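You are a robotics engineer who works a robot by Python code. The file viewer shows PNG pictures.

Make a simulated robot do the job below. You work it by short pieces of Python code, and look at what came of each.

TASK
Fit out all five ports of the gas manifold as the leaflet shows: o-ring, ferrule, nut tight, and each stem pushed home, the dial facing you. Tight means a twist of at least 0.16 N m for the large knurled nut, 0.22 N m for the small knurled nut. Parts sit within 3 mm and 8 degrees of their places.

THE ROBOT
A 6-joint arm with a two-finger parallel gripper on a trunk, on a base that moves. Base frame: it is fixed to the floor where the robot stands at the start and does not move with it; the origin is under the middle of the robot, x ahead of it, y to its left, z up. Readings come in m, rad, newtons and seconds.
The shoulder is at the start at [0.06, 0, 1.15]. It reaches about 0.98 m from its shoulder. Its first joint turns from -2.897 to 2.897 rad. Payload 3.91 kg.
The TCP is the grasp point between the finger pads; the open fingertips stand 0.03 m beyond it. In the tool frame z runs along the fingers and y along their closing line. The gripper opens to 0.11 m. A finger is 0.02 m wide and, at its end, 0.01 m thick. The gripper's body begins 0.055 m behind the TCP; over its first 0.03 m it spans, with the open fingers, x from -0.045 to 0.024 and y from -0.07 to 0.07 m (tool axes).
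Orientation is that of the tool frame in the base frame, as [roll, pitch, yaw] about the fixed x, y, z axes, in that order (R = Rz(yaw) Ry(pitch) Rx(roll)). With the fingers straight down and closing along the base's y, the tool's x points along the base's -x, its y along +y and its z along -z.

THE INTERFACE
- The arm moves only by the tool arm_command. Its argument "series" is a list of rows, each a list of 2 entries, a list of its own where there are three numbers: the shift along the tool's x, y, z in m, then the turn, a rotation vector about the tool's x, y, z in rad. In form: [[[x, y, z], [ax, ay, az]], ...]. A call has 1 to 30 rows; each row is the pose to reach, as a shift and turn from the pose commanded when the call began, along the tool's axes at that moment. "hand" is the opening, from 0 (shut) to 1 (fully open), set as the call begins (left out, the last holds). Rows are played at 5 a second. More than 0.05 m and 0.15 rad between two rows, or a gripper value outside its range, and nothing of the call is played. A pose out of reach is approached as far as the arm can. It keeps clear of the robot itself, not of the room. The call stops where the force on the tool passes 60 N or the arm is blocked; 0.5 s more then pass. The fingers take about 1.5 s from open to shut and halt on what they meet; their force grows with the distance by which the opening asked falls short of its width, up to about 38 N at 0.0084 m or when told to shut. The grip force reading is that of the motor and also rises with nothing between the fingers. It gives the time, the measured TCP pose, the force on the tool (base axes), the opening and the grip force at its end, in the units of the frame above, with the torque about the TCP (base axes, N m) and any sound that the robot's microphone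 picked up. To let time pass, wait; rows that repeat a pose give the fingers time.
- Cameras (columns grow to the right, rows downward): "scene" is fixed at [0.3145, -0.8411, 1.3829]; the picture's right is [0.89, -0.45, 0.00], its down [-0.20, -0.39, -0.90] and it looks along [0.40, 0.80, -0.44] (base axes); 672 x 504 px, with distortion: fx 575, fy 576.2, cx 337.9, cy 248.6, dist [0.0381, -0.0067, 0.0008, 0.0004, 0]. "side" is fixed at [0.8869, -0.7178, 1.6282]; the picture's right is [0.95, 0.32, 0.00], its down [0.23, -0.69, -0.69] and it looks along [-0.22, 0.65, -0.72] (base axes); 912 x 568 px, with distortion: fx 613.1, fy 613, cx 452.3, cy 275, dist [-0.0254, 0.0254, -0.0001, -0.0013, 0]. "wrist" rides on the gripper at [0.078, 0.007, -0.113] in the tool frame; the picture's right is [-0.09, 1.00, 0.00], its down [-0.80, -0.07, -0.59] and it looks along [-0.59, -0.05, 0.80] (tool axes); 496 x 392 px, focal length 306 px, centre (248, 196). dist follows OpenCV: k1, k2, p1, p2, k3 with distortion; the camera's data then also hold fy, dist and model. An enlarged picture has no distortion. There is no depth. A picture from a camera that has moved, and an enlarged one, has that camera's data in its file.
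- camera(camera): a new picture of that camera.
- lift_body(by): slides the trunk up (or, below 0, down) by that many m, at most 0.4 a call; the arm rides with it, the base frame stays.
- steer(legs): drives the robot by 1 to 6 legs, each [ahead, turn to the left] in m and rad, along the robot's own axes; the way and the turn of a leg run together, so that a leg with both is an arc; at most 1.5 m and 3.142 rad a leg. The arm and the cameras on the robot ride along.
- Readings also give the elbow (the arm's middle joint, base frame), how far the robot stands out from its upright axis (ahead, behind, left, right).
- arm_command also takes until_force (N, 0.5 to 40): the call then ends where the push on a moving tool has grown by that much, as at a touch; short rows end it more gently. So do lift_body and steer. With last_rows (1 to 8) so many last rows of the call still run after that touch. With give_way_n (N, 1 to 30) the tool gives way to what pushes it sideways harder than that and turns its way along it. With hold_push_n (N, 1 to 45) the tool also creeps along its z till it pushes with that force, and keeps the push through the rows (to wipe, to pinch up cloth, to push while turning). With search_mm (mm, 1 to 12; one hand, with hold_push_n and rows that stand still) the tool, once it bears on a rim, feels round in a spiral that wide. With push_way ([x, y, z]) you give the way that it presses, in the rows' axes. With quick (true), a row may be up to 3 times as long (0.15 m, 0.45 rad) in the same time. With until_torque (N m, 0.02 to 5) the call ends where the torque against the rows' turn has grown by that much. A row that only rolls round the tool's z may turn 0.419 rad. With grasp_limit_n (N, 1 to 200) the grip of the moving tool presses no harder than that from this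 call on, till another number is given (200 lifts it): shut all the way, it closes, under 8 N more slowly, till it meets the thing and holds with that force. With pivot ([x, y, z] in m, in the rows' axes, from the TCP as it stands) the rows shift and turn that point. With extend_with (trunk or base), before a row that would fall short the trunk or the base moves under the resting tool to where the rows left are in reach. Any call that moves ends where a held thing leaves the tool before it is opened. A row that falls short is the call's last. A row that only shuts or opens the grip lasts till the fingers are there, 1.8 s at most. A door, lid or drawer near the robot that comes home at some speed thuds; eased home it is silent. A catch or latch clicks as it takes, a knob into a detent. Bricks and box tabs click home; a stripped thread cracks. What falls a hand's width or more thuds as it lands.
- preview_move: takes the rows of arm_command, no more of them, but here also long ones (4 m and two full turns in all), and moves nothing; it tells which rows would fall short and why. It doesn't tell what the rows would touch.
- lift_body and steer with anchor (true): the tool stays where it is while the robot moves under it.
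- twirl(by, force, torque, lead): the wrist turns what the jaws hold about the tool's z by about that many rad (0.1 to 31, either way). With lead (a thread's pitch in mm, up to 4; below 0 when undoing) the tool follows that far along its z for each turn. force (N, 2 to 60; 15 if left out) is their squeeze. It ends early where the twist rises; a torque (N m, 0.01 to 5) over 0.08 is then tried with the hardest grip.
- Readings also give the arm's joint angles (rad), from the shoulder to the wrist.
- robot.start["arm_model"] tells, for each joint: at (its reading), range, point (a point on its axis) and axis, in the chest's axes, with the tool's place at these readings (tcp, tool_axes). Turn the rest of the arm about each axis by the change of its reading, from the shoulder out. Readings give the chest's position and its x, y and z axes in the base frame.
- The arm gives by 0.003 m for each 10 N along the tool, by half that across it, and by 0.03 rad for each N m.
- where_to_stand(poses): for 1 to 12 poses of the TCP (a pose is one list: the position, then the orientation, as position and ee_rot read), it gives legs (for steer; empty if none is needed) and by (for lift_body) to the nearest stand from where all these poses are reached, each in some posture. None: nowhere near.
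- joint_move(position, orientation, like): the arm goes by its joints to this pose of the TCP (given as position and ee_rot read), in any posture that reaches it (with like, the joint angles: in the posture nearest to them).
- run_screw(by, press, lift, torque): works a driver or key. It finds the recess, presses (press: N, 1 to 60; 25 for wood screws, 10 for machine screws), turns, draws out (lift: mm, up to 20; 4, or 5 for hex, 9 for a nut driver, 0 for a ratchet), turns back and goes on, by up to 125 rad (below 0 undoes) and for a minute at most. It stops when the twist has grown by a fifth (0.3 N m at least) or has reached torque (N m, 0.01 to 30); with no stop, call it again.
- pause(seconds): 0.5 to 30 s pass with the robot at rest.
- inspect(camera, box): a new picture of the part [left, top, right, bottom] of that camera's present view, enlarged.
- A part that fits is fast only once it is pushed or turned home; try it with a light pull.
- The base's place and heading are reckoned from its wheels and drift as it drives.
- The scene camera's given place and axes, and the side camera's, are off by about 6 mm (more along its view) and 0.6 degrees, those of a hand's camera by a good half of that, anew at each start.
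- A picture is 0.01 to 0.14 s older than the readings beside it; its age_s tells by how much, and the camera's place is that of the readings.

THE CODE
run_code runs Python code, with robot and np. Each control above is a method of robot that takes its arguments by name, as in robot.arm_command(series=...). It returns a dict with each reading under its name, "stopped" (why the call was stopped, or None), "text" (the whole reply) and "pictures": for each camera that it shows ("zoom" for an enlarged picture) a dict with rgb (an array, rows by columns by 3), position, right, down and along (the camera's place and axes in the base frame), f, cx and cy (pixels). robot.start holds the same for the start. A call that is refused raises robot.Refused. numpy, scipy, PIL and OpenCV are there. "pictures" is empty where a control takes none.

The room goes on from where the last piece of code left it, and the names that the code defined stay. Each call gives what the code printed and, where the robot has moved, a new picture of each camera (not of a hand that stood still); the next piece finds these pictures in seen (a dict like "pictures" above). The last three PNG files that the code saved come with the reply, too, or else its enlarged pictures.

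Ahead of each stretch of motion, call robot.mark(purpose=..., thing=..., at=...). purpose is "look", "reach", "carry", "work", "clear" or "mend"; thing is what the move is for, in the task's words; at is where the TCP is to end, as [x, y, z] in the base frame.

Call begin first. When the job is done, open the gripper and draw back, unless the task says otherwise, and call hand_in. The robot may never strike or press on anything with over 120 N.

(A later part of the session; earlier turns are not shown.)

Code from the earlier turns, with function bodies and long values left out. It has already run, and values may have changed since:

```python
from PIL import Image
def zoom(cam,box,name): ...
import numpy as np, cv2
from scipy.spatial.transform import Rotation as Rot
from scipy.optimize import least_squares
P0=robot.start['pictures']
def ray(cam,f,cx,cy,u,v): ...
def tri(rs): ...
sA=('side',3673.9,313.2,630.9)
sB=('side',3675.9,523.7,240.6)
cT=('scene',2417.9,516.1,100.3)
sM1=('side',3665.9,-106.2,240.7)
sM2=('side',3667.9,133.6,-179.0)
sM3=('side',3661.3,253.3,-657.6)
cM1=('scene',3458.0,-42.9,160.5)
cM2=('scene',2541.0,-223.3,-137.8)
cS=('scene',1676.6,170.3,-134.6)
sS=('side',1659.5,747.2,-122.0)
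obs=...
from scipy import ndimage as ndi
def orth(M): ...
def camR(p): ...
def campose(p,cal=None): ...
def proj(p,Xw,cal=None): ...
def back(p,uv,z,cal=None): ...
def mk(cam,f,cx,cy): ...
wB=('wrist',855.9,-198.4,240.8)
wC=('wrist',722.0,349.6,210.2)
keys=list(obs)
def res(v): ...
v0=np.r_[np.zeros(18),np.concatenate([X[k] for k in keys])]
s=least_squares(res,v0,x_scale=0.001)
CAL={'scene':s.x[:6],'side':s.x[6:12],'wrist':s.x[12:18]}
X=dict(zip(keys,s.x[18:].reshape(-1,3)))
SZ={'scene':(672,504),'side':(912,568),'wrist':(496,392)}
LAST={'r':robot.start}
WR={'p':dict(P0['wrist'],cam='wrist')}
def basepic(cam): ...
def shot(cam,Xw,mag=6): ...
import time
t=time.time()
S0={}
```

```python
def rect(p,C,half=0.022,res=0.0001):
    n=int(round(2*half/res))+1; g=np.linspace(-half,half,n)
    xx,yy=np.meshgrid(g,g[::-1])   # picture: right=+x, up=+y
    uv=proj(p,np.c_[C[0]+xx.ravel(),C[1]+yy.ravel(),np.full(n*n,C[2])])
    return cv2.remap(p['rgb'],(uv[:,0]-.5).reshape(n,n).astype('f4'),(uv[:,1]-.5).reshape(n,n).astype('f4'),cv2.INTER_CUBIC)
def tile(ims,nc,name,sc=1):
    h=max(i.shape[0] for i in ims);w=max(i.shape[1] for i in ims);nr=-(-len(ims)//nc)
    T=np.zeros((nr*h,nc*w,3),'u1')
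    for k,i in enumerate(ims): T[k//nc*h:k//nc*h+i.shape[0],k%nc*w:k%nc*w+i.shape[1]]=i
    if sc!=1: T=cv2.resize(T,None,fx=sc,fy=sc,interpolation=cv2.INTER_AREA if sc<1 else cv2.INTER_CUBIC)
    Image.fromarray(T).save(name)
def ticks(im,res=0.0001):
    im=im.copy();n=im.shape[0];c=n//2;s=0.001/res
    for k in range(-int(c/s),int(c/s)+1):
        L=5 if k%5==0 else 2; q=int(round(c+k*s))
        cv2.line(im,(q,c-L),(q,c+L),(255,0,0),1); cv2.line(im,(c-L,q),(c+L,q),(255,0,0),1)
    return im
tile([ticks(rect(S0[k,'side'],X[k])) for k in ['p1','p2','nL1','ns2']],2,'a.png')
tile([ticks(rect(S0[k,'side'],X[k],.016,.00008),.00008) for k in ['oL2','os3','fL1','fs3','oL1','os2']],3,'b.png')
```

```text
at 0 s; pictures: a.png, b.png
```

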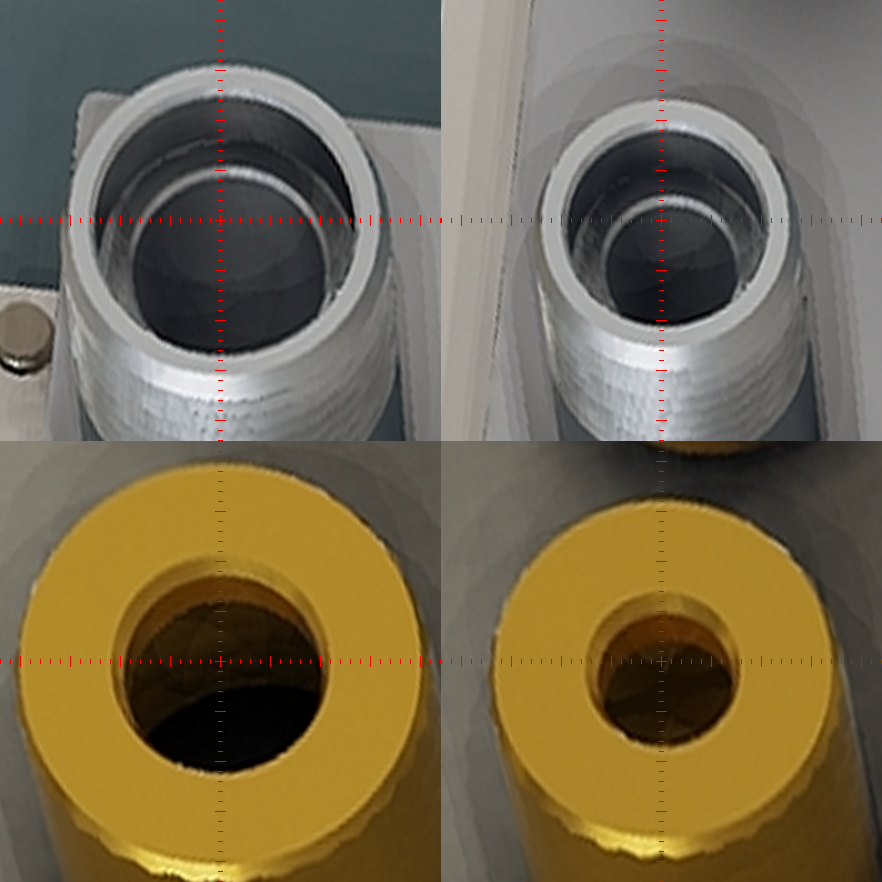

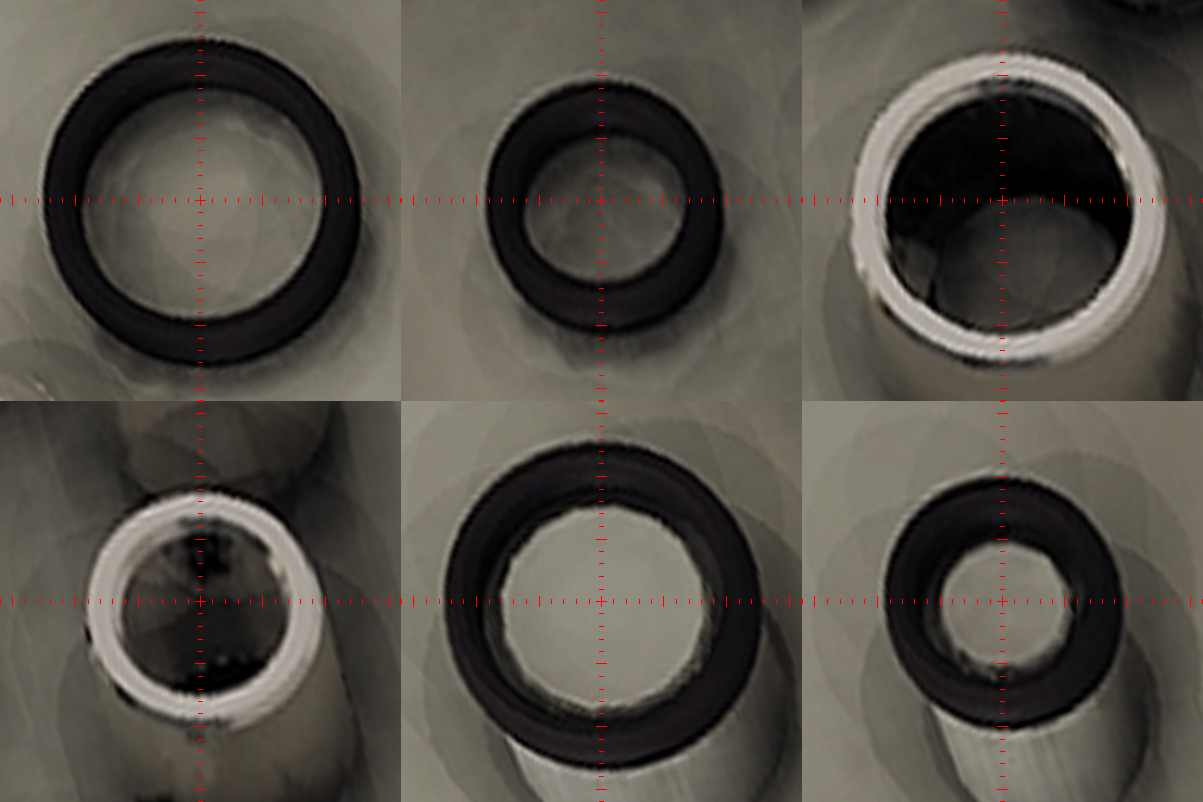

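```python
p=dict(robot.inspect(camera='side',box=[100,270,420,500])['pictures']['zoom'],cam='side')
Image.fromarray(p['rgb']).save('a.png')
pS=p
p=dict(robot.inspect(camera='scene',box=[130,230,400,504])['pictures']['zoom'],cam='scene')
Image.fromarray(p['rgb']).save('b.png')
for z in (.2,.25,.3): print(z,back(mk(*sS),[[385,35],[240,0],[0,262],[168,315]],z))
print('table edge',back(basepic('side'),[[470,142],[140,566],[820,225]],.854))
print('leg foot',back(basepic('wrist'),[[405,50]],0.0))
print('leaflet',back(basepic('side'),[[585,556],[662,315]],.856))
print(tri([ray('side',613.1,452.3,275,834,221),ray('scene',575,337.9,248.6,544,117)]))
```

```text
0.2 [[ 0.1608  0.2129  0.2   ]
 [-0.0137  0.2059  0.2   ]
 [-0.065  -0.1564  0.2   ]
 [ 0.1204 -0.154   0.2   ]]
0.25 [[ 0.1863  0.1802  0.25  ]
 [ 0.018   0.1734  0.25  ]
 [-0.0316 -0.1761  0.25  ]
 [ 0.1473 -0.1738  0.25  ]]
0.3 [[ 0.2119  0.1475  0.3   ]
 [ 0.0496  0.141   0.3   ]
 [ 0.0019 -0.1959  0.3   ]
 [ 0.1743 -0.1936  0.3   ]]
table edge [[ 0.5655  0.3638  0.854 ]
 [ 0.4547 -0.599   0.854 ]
 [ 1.2685  0.3151  0.854 ]]
leg foot [[0.6201 0.3236 0.    ]]
leaflet [[ 0.9563 -0.4192  0.856 ]
 [ 1.0083 -0.0049  0.856 ]]
(array([ 1.1485, -0.0413,  1.1296]), [np.float64(0.006103218954638932), np.float64(0.006103218954638648)])
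at 0 s; pictures: a.png, b.png
```

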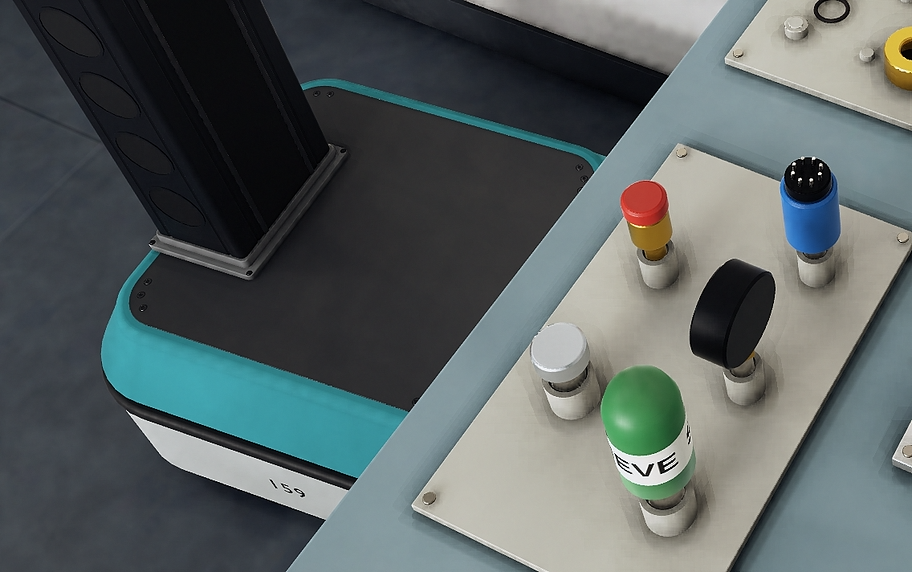

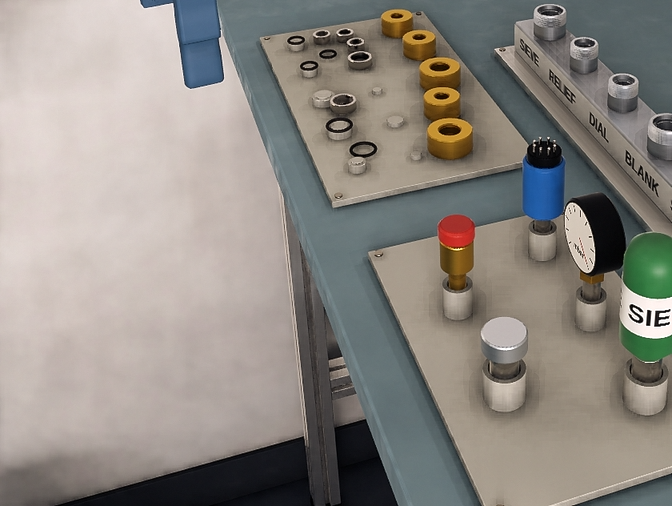

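```python
def pose(r=None):
    r=r or LAST['r']; return np.array(r['position']),Rot.from_euler('xyz',r['ee_rot']).as_matrix()
p,R=pose()
G0={c:shot(c,p+[0,0,0.0],4) for c in ('scene','side')}
tile([G0['scene']['rgb'],G0['side']['rgb']],2,'a.png')
# nominal hand-eye
Rc=camR(P0['wrist']); HE_R=R.T@Rc; HE_t=R.T@(P0['wrist']['position']-p); print(HE_R,HE_t)
def note(r,quiet=False):
    LAST['r']=r
    if r.get('pictures') and 'wrist' in r['pictures']: WR['p']=dict(r['pictures']['wrist'],cam='wrist')
    if not quiet: print('t',r['clock'],'pos',r['position'],'rot',r['ee_rot'],'F',r['wrist_force'],'T',r['ft_torque'],'gap',r['finger_gap'],'grip',r['gripper_force'],'stop',r['stopped'])
    return r
robot.mark(purpose='reach',thing='large o-ring (drive up to the table)',at=[0.596,-0.246,1.134])
r=note(robot.steer(legs=[[0.19,0.0]])); print(r['text']); print(r['pictures'].keys())
```

```text
[[-0.0878 -0.8021 -0.5907]
 [ 0.9961 -0.0705 -0.0524]
 [ 0.0003 -0.5931  0.8052]] [ 0.0776  0.0067 -0.1129]
t 1.9 pos [0.5963, -0.2453, 1.1353] rot [3.141, 0.0, -3.141] F [-0.8, 0.8, 0.5] T [-0.01, 0.01, 0.02] gap 0.1098 grip 0.1 stop None
clock: 1.9
position: [0.5963, -0.2453, 1.1353]
ee_rot: [3.141, 0.0, -3.141]
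wrist_force: [-0.8, 0.8, 0.5]
ft_torque: [-0.01, 0.01, 0.02]
finger_gap: 0.1098
gripper_force: 0.1
joint angles: [0.616, 0.182, 0.0, 2.047, 0.0, 0.913, -0.616]
elbow: [0.3408, -0.0629, 1.5382]
trunk travel left (down, up): [-0.575, 0.035]
robot x, y, heading: [0.1903, 0.0024, -0.001]
stands out: [0.466, 0.26, 0.263, 0.316]
chest position: [0.1888, 0.0006, 1.1499]
chest axes: [[1.0, -0.0002, 0.0003], [0.0002, 1.0, 0.0], [-0.0003, 0.0, 1.0]]
dict_keys([])
at 2 s; pictures: scene, wrist, side, a.png
```

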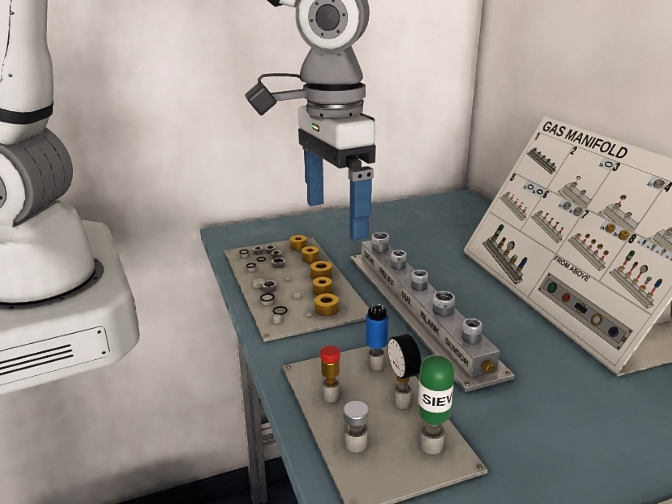

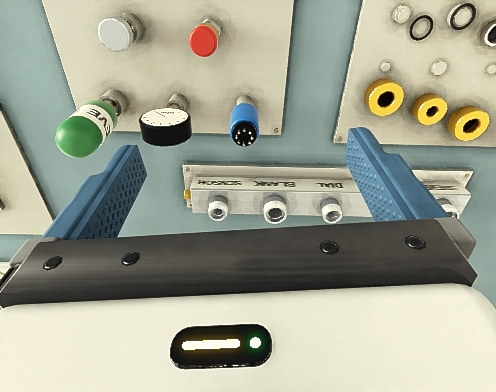

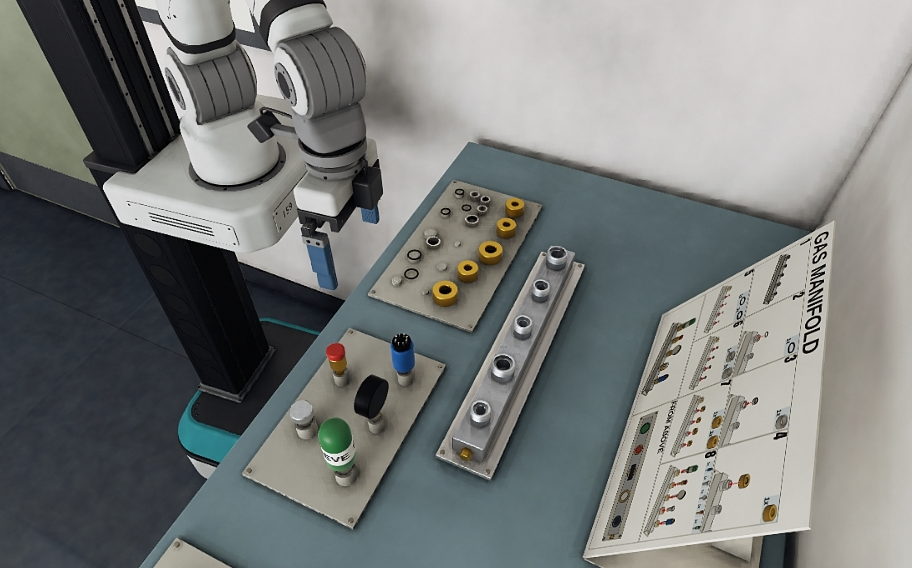

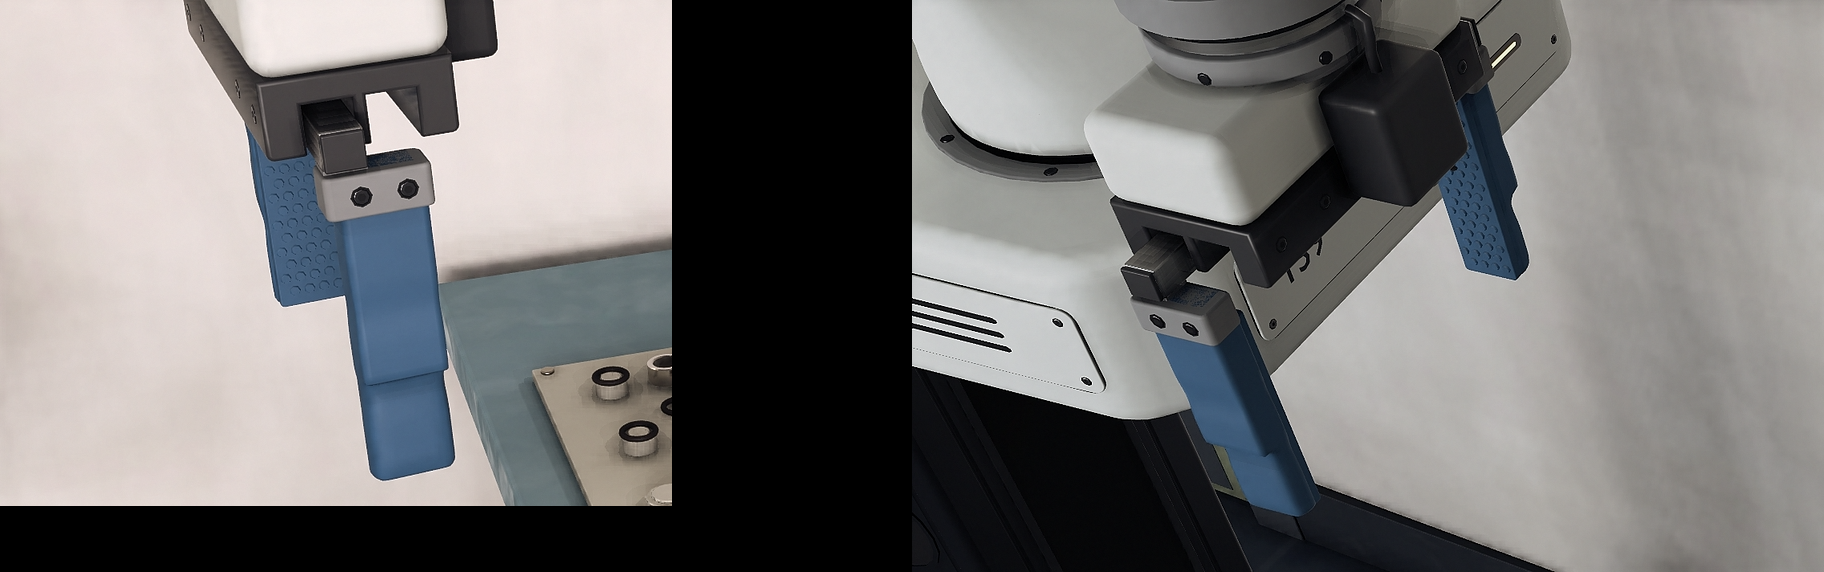

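```python
w=seen['wrist']; print({a:b for a,b in w.items() if a!='rgb'})
p,R=pose(); print(R.T@(w['position']-p), R.T@camR(w))
WR['p']=dict(w,cam='wrist')
r=robot.camera(camera='wrist'); print(r['text']); print({a:b for a,b in r['pictures']['wrist'].items() if a!='rgb'})
W1={}
for k in ['p2','p3','p4','p5','nL2','ns3','nL1','oL2','oL1','fL2','blank','relief','mBL']:
    W1[k]=shot('wrist',X[k])
print({a:b for a,b in W1['p3'].items() if a!='rgb'})
tile([ticks(rect(W1[k],X[k],.024,.00015),.00015) for k in W1],5,'a.png')
```

```text
{'position': array([ 0.5186, -0.2385,  1.2482]), 'right': array([ 0.0883,  0.9961, -0.0006]), 'down': array([ 0.8004, -0.0707,  0.5952]), 'along': array([ 0.5928, -0.0529, -0.8035]), 'f': 305.7, 'cx': 248.0, 'cy': 196.0, 'age_s': 0.024}
[ 0.0777  0.0069 -0.1129] [[-0.0889 -0.8004 -0.5928]
 [ 0.996  -0.0708 -0.0538]
 [ 0.0011 -0.5953  0.8035]]
taken
{'position': array([ 0.5186, -0.2385,  1.2482]), 'right': array([ 0.0883,  0.9961, -0.0006]), 'down': array([ 0.8004, -0.0707,  0.5952]), 'along': array([ 0.5928, -0.0529, -0.8035]), 'f': 305.7, 'cx': 248.0, 'cy': 196.0, 'age_s': 0.024}
{'position': array([ 0.5186, -0.2385,  1.2482]), 'right': array([ 0.0883,  0.9961, -0.0006]), 'down': array([ 0.8004, -0.0707,  0.5952]), 'along': array([ 0.5928, -0.0529, -0.8035]), 'f': 1843.6, 'cx': -264.6, 'cy': 78.4, 'age_s': 0.024, 'cam': 'wrist'}
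at 2 s; pictures: a.png
```

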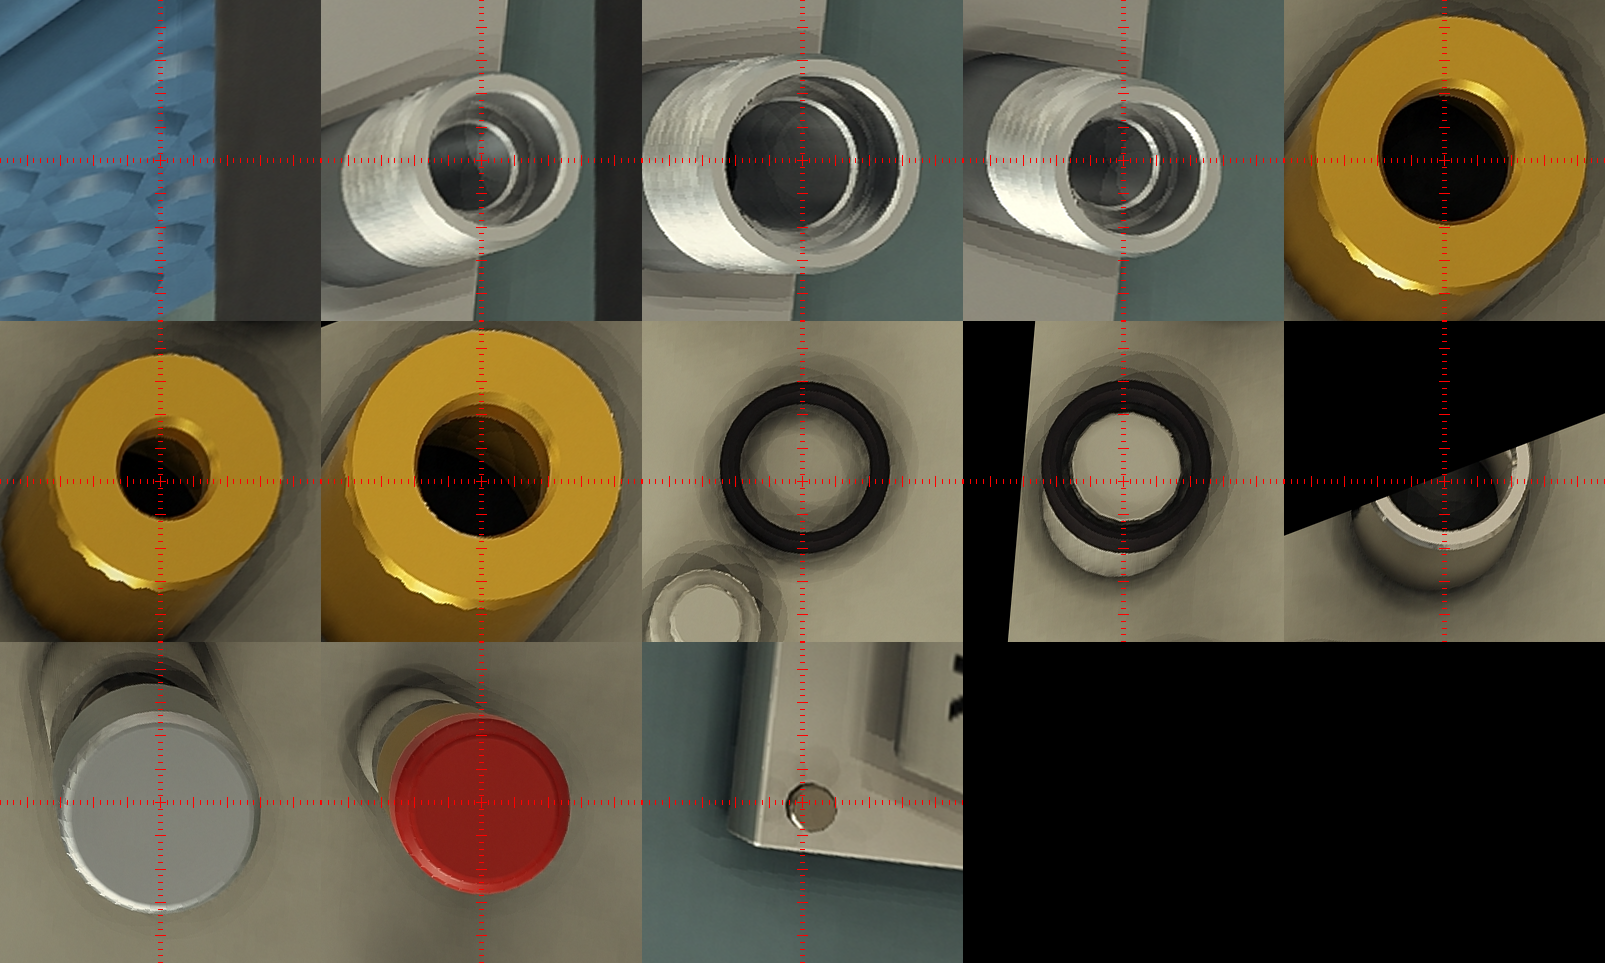

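```python
def Ryaw(yaw): return Rot.from_euler('xyz',[np.pi,0,np.radians(yaw)]).as_matrix()
CMD={'p':np.array([0.5965,-0.2453,1.1352]),'R':Ryaw(180.0)}
LOG=[]
def rows_for(ps,Rs):
    return [[(CMD['R'].T@(p-CMD['p'])).tolist(),Rot.from_matrix(CMD['R'].T@R).as_rotvec().tolist()] for p,R in zip(ps,Rs)]
def curve(pts,rad=0.04):
    pts=[np.array(p,float) for p in pts]; out=[pts[0]]
    for i in range(1,len(pts)-1):
        a,b,c=pts[i-1:i+2]; la,lc=np.linalg.norm(a-b),np.linalg.norm(c-b)
        if la<1e-6 or lc<1e-6: continue
        ra=min(rad,la*(0.7 if i==1 else .5)); rc=min(rad,lc*(0.7 if i==len(pts)-2 else .5))
        A=b+(a-b)/la*ra;C=b+(c-b)/lc*rc
        for t in np.linspace(0,1,12): out.append((1-t)**2*A+2*t*(1-t)*b+t*t*C)
    out.append(pts[-1]); out=np.array(out)
    s=np.r_[0,np.cumsum(np.linalg.norm(np.diff(out,axis=0),axis=1))]
    return out,s
def plan(via,R1=None,step=0.04,rad=0.04,rot=(0,1),nmin=1):
    R0=CMD['R']; R1=R0 if R1 is None else R1
    c,s=curve([CMD['p']]+list(via),rad); rv=Rot.from_matrix(R0.T@R1).as_rotvec()
    for N in range(nmin,31):
        t=np.arange(1,N+1)/N; a=0.25
        u=np.where(t<a,t*t/(2*a*(1-a)),np.where(t>1-a,1-(1-t)**2/(2*a*(1-a)),(t-a/2)/(1-a)))
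        ps=np.array([np.interp(u*s[-1],s,c[:,k]) for k in range(3)]).T
        w=np.clip((u-rot[0])/(rot[1]-rot[0]),0,1)
        if np.max(np.linalg.norm(np.diff(np.r_[[CMD['p']],ps],axis=0),axis=1))<=step and np.max(np.diff(np.r_[0,w]))*np.linalg.norm(rv)<=0.145: break
    else: raise ValueError('too long')
    return ps,[R0@Rot.from_rotvec(rv*x).as_matrix() for x in w]
def run(ps,Rs,hold=0,**kw):
    ps=list(ps)+[ps[-1]]*hold; Rs=list(Rs)+[Rs[-1]]*hold
    r=robot.arm_command(series=rows_for(ps,Rs),**kw); note(r)
    if r['stopped'] is None: CMD['p']=np.array(ps[-1]);CMD['R']=Rs[-1]
    else:
        CMD['p']=np.array(r['position']); print('STOPPED',r['text'])
    if 'sound' in r['text'].lower() or 'hear' in r['text'].lower(): print('SOUND',r['text'])
    print('   cmd',CMD['p'],'meas-cmd mm',np.round((np.array(r['position'])-CMD['p'])*1000,1))
    LOG.append((CMD['p'].copy(),CMD['R'].copy(),r['position'],r['joint angles']))
    return r
def go(via,yaw=None,step=0.04,rad=0.04,rot=(0,1),nmin=1,hold=0,R=None,**kw):
    ps,Rs=plan(via,R if R is not None else (None if yaw is None else Ryaw(yaw)),step,rad,rot,nmin)
    return run(ps,Rs,hold,**kw)
def fresh():
    r=robot.camera(camera='wrist'); WR['p']=dict(r['pictures']['wrist'],cam='wrist'); return WR['p']
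tgt=np.array([0.5902,-0.0495,0.913])
ps,Rs=plan([tgt+[0,0,0.10],tgt],Ryaw(85),rad=0.08,rot=(0,.9))
print(len(ps),robot.preview_move(series=rows_for(ps,Rs))['text'])
robot.mark(purpose='reach',thing='large o-ring',at=tgt.tolist())
r=run(ps,Rs,hand=0.29); print(r['text'],r['pictures'].keys())
```

```text
17 every row is in reach
t 5.6 pos [0.5918, -0.0486, 0.9123] rot [-3.139, 0.001, 1.484] F [0.0, -0.1, -0.8] T [0.0, 0.0, 0.03] gap 0.0321 grip 0.1 stop None
   cmd [ 0.5902 -0.0495  0.913 ] meas-cmd mm [ 1.6  0.9 -0.7]
clock: 5.6
position: [0.5918, -0.0486, 0.9123]
ee_rot: [-3.139, 0.001, 1.484]
wrist_force: [0.0, -0.1, -0.8]
ft_torque: [0.0, 0.0, 0.03]
finger_gap: 0.0321
gripper_force: 0.1
joint angles: [0.143, 0.541, 0.0, 2.41, -0.009, 0.194, 1.524]
elbow: [0.4849, -0.0336, 1.4728]
joints allow a turn about the tool's z of: [1.396, -4.538]
trunk travel left (down, up): [-0.575, 0.035]
robot x, y, heading: [0.1903, 0.0024, -0.001]
stands out: [0.46, 0.26, 0.263, 0.263]
chest position: [0.1893, 0.0007, 1.1498]
chest axes: [[1.0, -0.0001, -0.0001], [0.0001, 1.0, -0.0001], [0.0001, 0.0001, 1.0]] dict_keys([])
at 6 s; pictures: scene, wrist, side
```

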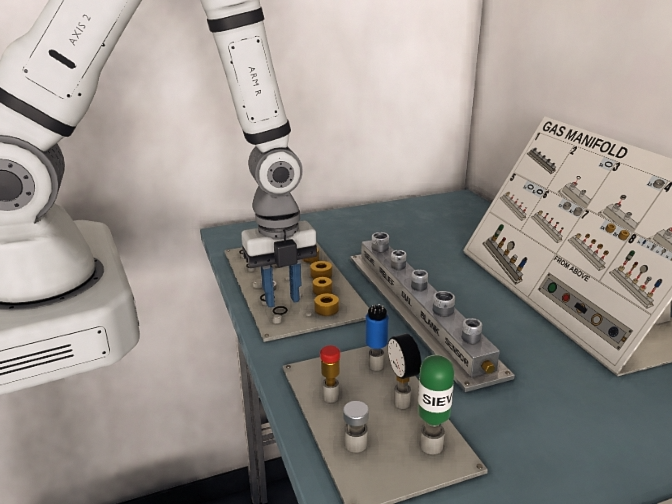

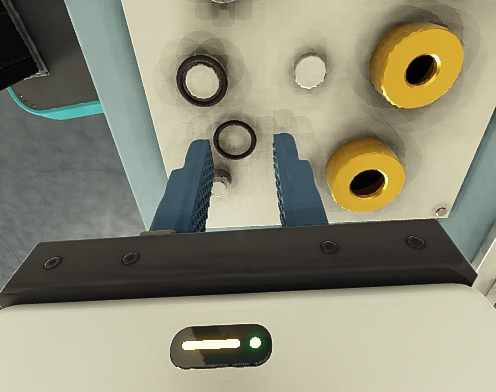

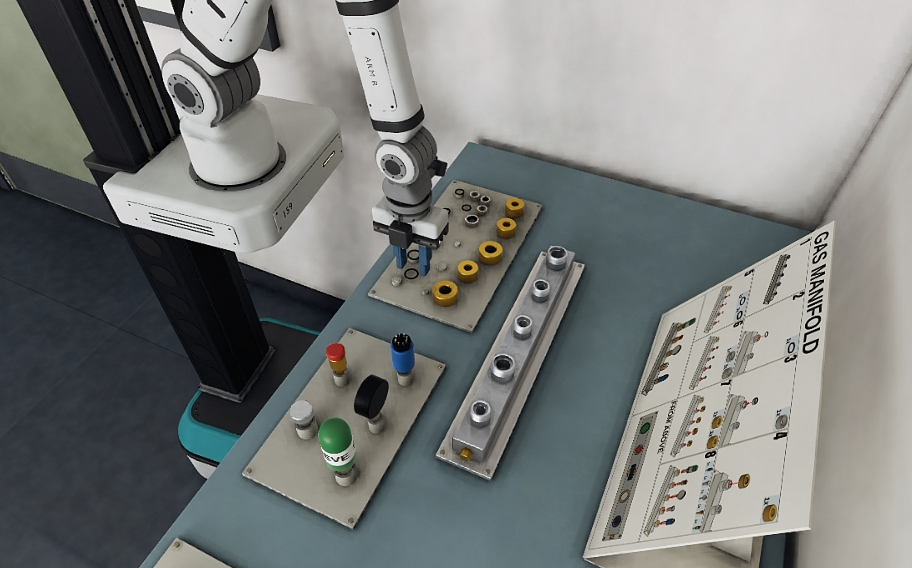

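```python
fresh()
W2={}
for k in ['oL2','oL1','nL2','ns3']:
    W2[k]=shot('wrist',X[k])
tip=CMD['p']+[0,0,-0.03]
F2={'wl':shot('wrist',tip+CMD['R'][:,1]*-.016),'wr':shot('wrist',tip+CMD['R'][:,1]*.016),'scene':shot('scene',tip),'side':shot('side',tip)}
tile([ticks(rect(W2[k],X[k],.024,.00012),.00012) for k in W2],4,'a.png')
def draw_fingers(p,P,R,gap,sc=1):
    im=cv2.resize(p['rgb'],None,fx=sc,fy=sc,interpolation=cv2.INTER_CUBIC)
    for sg in (-1,1):
        q=np.array([[.01,sg*gap/2,0.01],[.01,sg*gap/2,.03],[-.01,sg*gap/2,.03],[-.01,sg*gap/2,.01],[-.01,sg*gap/2,.03],[-.01,sg*(gap/2+.01),.03],[.01,sg*(gap/2+.01),.03],[.01,sg*gap/2,.03]])
        uv=proj(p,P+q@R.T)*sc-.5
        cv2.polylines(im,[np.round(uv*16).astype('i4')],False,(255,0,0),1,cv2.LINE_AA,4)
    return im
P,R=pose()
tile([draw_fingers(F2[k],P,R,.0321,1.6) for k in ('wl','wr')],2,'b.png')
tile([draw_fingers(F2[k],P,R,.0321,1) for k in ('scene','side')],2,'c.png')
```

```text
at 6 s; pictures: a.png, b.png, c.png
```

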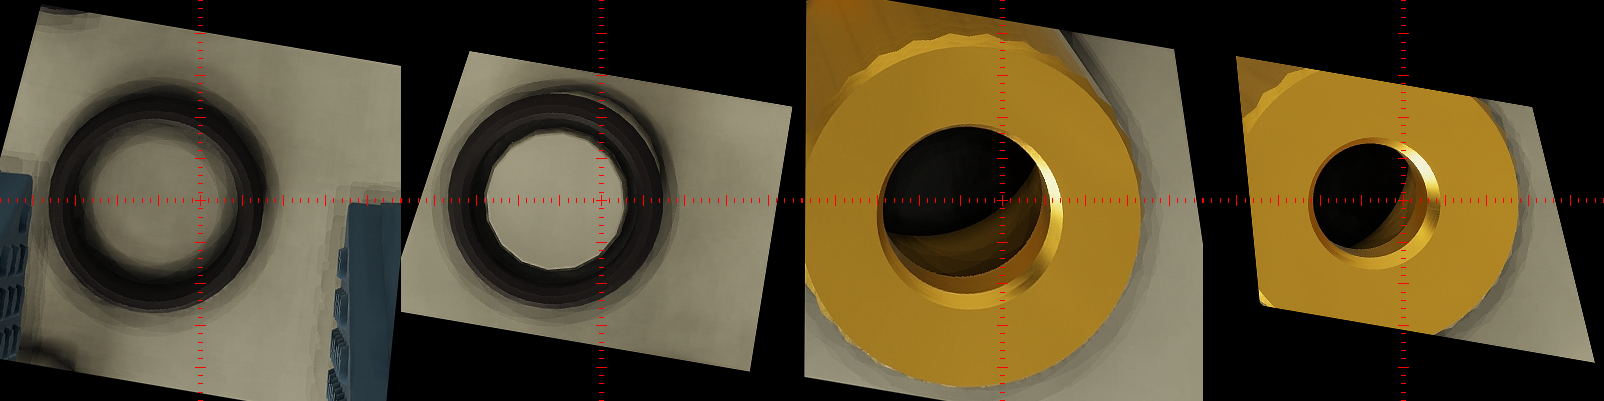

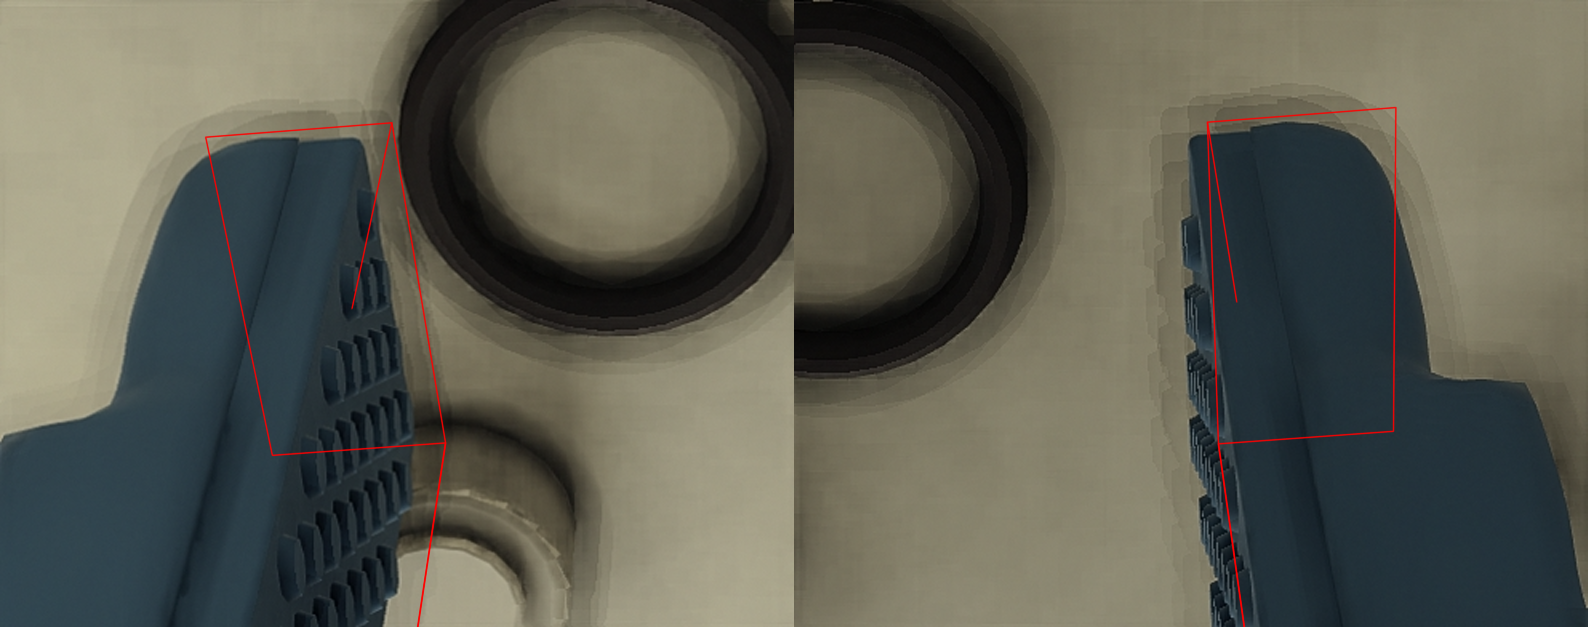

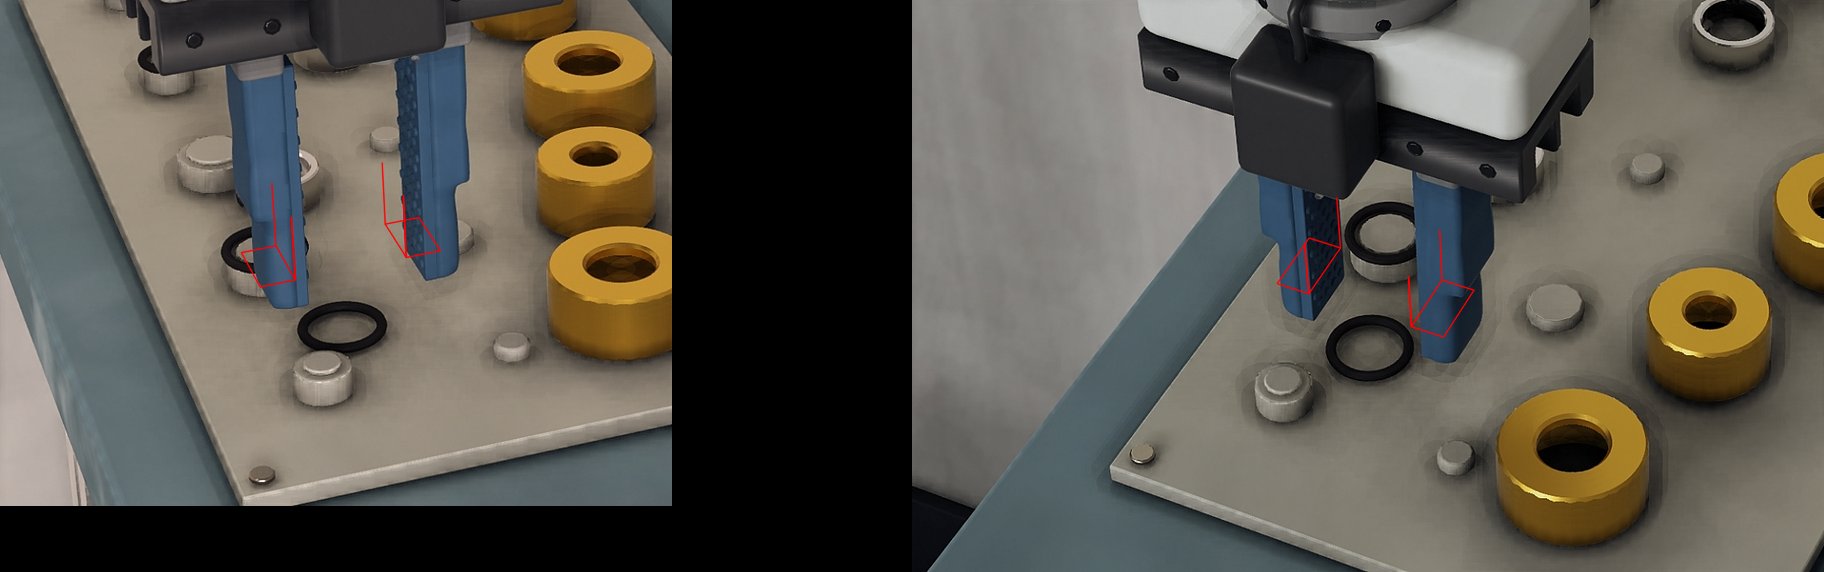

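```python
# edge templates: (name, radius, tube offset)
TPL={'pL':[('pLi',.0135,0),('pLo',.0154,0)],'ps':[('psi',.0103,0),('pso',.0122,0)],
     'nL':[('nLi',.01085,0),('nLo',.0199,0)],'ns':[('nsi',.0077,0),('nso',.0167,0)],
     'oL':[('oLc',.01105,.0015),('oLc',.01105,-.0015)],'os':[('osc',.00785,.0015),('osc',.00785,-.0015)],
     'fL':[('fLi',.0101,0),('fLo',.0121,0)],'fs':[('fsi',.0069,0),('fso',.0089,0)],
     'rv':[('rvo',.0033,0)]}
RAD={n:r for t in TPL.values() for n,r,a in t}
def kind(k):
    if k in('p1','p4'): return 'pL'
    if k in('p2','p3','p5'): return 'ps'
    if k[0] in 'rms' and k[1] in 'TB': return 'rv'
    return k[:2]
def tube(a,ang,C,o):
    d=C-o; h=np.hypot(d[0],d[1]); t=h/abs(d[2]); c=np.cos(ang-np.arctan2(d[1],d[0]))
    return a*np.sqrt(1+(t*c)**2)
def samp(img,p,pts):
    uv=proj(p,pts.reshape(-1,3))-.5
    out=np.stack([ndi.map_coordinates(img[...,c],[uv[:,1],uv[:,0]],order=1,cval=np.nan) for c in range(img.shape[2])],-1)
    return out.reshape(pts.shape[:-1]+(img.shape[2],))
def prep(p):
    if 'g' not in p:
        im=np.sqrt(p['rgb'].astype('f4')/255); p['g']=cv2.GaussianBlur(im,(0,0),0.7)
    return p['g']
def find(p,C,kd,search=0.003,angs=None,win=0.0005,show=None):
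    C=np.array(C,float); o,_=campose(p); g=prep(p); px=np.linalg.norm(C-o)/p['f']
    ang=np.radians(np.arange(0,360,4.) if angs is None else angs); n=np.c_[np.cos(ang),np.sin(ang),0*ang]
    T=[(nm,RAD[nm],a,RAD[nm]+tube(a,ang,C,o)) for nm,_,a in TPL[kd]]
    if search>0:
        res=.00015; half=max(t[3].max() for t in T)+search+.001; m=int(half/res); gr=np.arange(-m,m+1)*res
        xx,yy=np.meshgrid(gr,gr); I=samp(g,p,np.stack([C[0]+xx,C[1]+yy,0*xx+C[2]],-1))
        gx=np.nan_to_num(np.gradient(I,axis=1));gy=np.nan_to_num(np.gradient(I,axis=0))
        k=int(search/res); S=np.zeros((2*k+1,2*k+1))
        for t in T:
            for j in range(len(ang)):
                ix=m+int(round(t[3][j]*n[j,0]/res));iy=m+int(round(t[3][j]*n[j,1]/res))
                S+=np.sqrt(np.linalg.norm(gx[iy-k:iy+k+1,ix-k:ix+k+1]*n[j,0]+gy[iy-k:iy+k+1,ix-k:ix+k+1]*n[j,1],axis=-1))
        S=ndi.gaussian_filter(S,1); iy,ix=np.unravel_index(S.argmax(),S.shape); C=C+[(ix-k)*res,(iy-k)*res,0]
    sc=1.0
    for it in range(3):
        E=[]; dr=np.linspace(-win,win,41)
        for nm,r0,a,rr in T:
            pts=C+n[:,None,:]*(rr[:,None]*sc+dr[None,:])[...,None]; I=samp(g,p,pts)
            G=ndi.gaussian_filter1d(np.linalg.norm(np.gradient(I,dr,axis=1),axis=-1),max(.5,.4*px/(dr[1]-dr[0])),axis=1)
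            for j in range(len(ang)):
                if np.isnan(G[j]).any(): continue
                i=G[j].argmax()
                if 1<i<39 and G[j,i]*px>0.012: E.append((nm,a,pts[j,i],rr[j],min(1,G[j,i]*px/.04)))
        if len(E)<8: return None
        Q=np.array([e[2][:2] for e in E]);rr=np.array([e[3] for e in E]);w=np.array([e[4] for e in E])
        f=lambda v:np.r_[(np.linalg.norm(Q-C[:2]-v[:2]*1e-3,axis=1)-rr*v[2])*w/max(.5*px,6e-5),(v[2]-1)/.02]
        s=least_squares(f,[0,0,sc],loss='cauchy'); C=C+np.r_[s.x[:2]*1e-3,0]; sc=s.x[2]
    e=np.linalg.norm(Q-C[:2],axis=1)-rr*sc; ok=abs(e)<max(1.2*px,.00018)
    out=dict(C=C,sc=sc,px=px,n=int(ok.sum()),rms=float(np.sqrt(np.mean(e[ok]**2))),uv=proj(p,np.c_[Q,np.full(len(Q),C[2])])[ok],nm=[x[0] for x,k in zip(E,ok) if k],a=np.array([x[1] for x in E])[ok],Q=Q,ok=ok,cuv=proj(p,C)[0])
    return out
def vis(p,F,half=.023,res=.00015,txt=''):
    im=rect(p,F['C'],half,res); c=im.shape[0]//2
    for q,k in zip(F['Q'],F['ok']):
        x=int(round(c+(q[0]-F['C'][0])/res));y=int(round(c-(q[1]-F['C'][1])/res))
        if 0<=x<im.shape[1] and 0<=y<im.shape[0]: im[y:y+2,x:x+2]=(0,255,0) if k else (255,0,0)
    cv2.drawMarker(im,(c,c),(255,0,255),cv2.MARKER_CROSS,8)
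    cv2.putText(im,txt,(2,12),0,.42,(255,255,0),1); return im
circ=[k for k in keys if k not in('relief','blank','sensor','sBL')]
OBS=[]; ims={'scene':[],'side':[]}
for k in circ:
    for cam in('scene','side'):
        p=S0[k,cam];F=find(p,X[k],kind(k),.001)
        if F is None: print('none',k,cam);continue
        OBS.append(dict(k=k,p=p,F=F,stop=None)); ims[cam].append(vis(p,F,.021,.0002,f"{k} n{F['n']} s{F['sc']:.3f}"))
tile(ims['scene'],7,'a.png');tile(ims['side'],7,'b.png')
im=[]
for st,W,ks in((1,W1,['p3','p4','p5','nL2','ns3','nL1','oL2','oL1','mBL']),(2,W2,list(W2))):
    for k in ks:
        F=find(W[k],X[k],kind(k),.0065 if st==2 else .003); OBS.append(dict(k=k,p=W[k],F=F,stop=st)); im.append(vis(W[k],F,.021,.00015,f"{k} n{F['n']} s{F['sc']:.3f}"))
tile(im,5,'c.png')
```

```text
at 6 s; pictures: a.png, b.png, c.png
```

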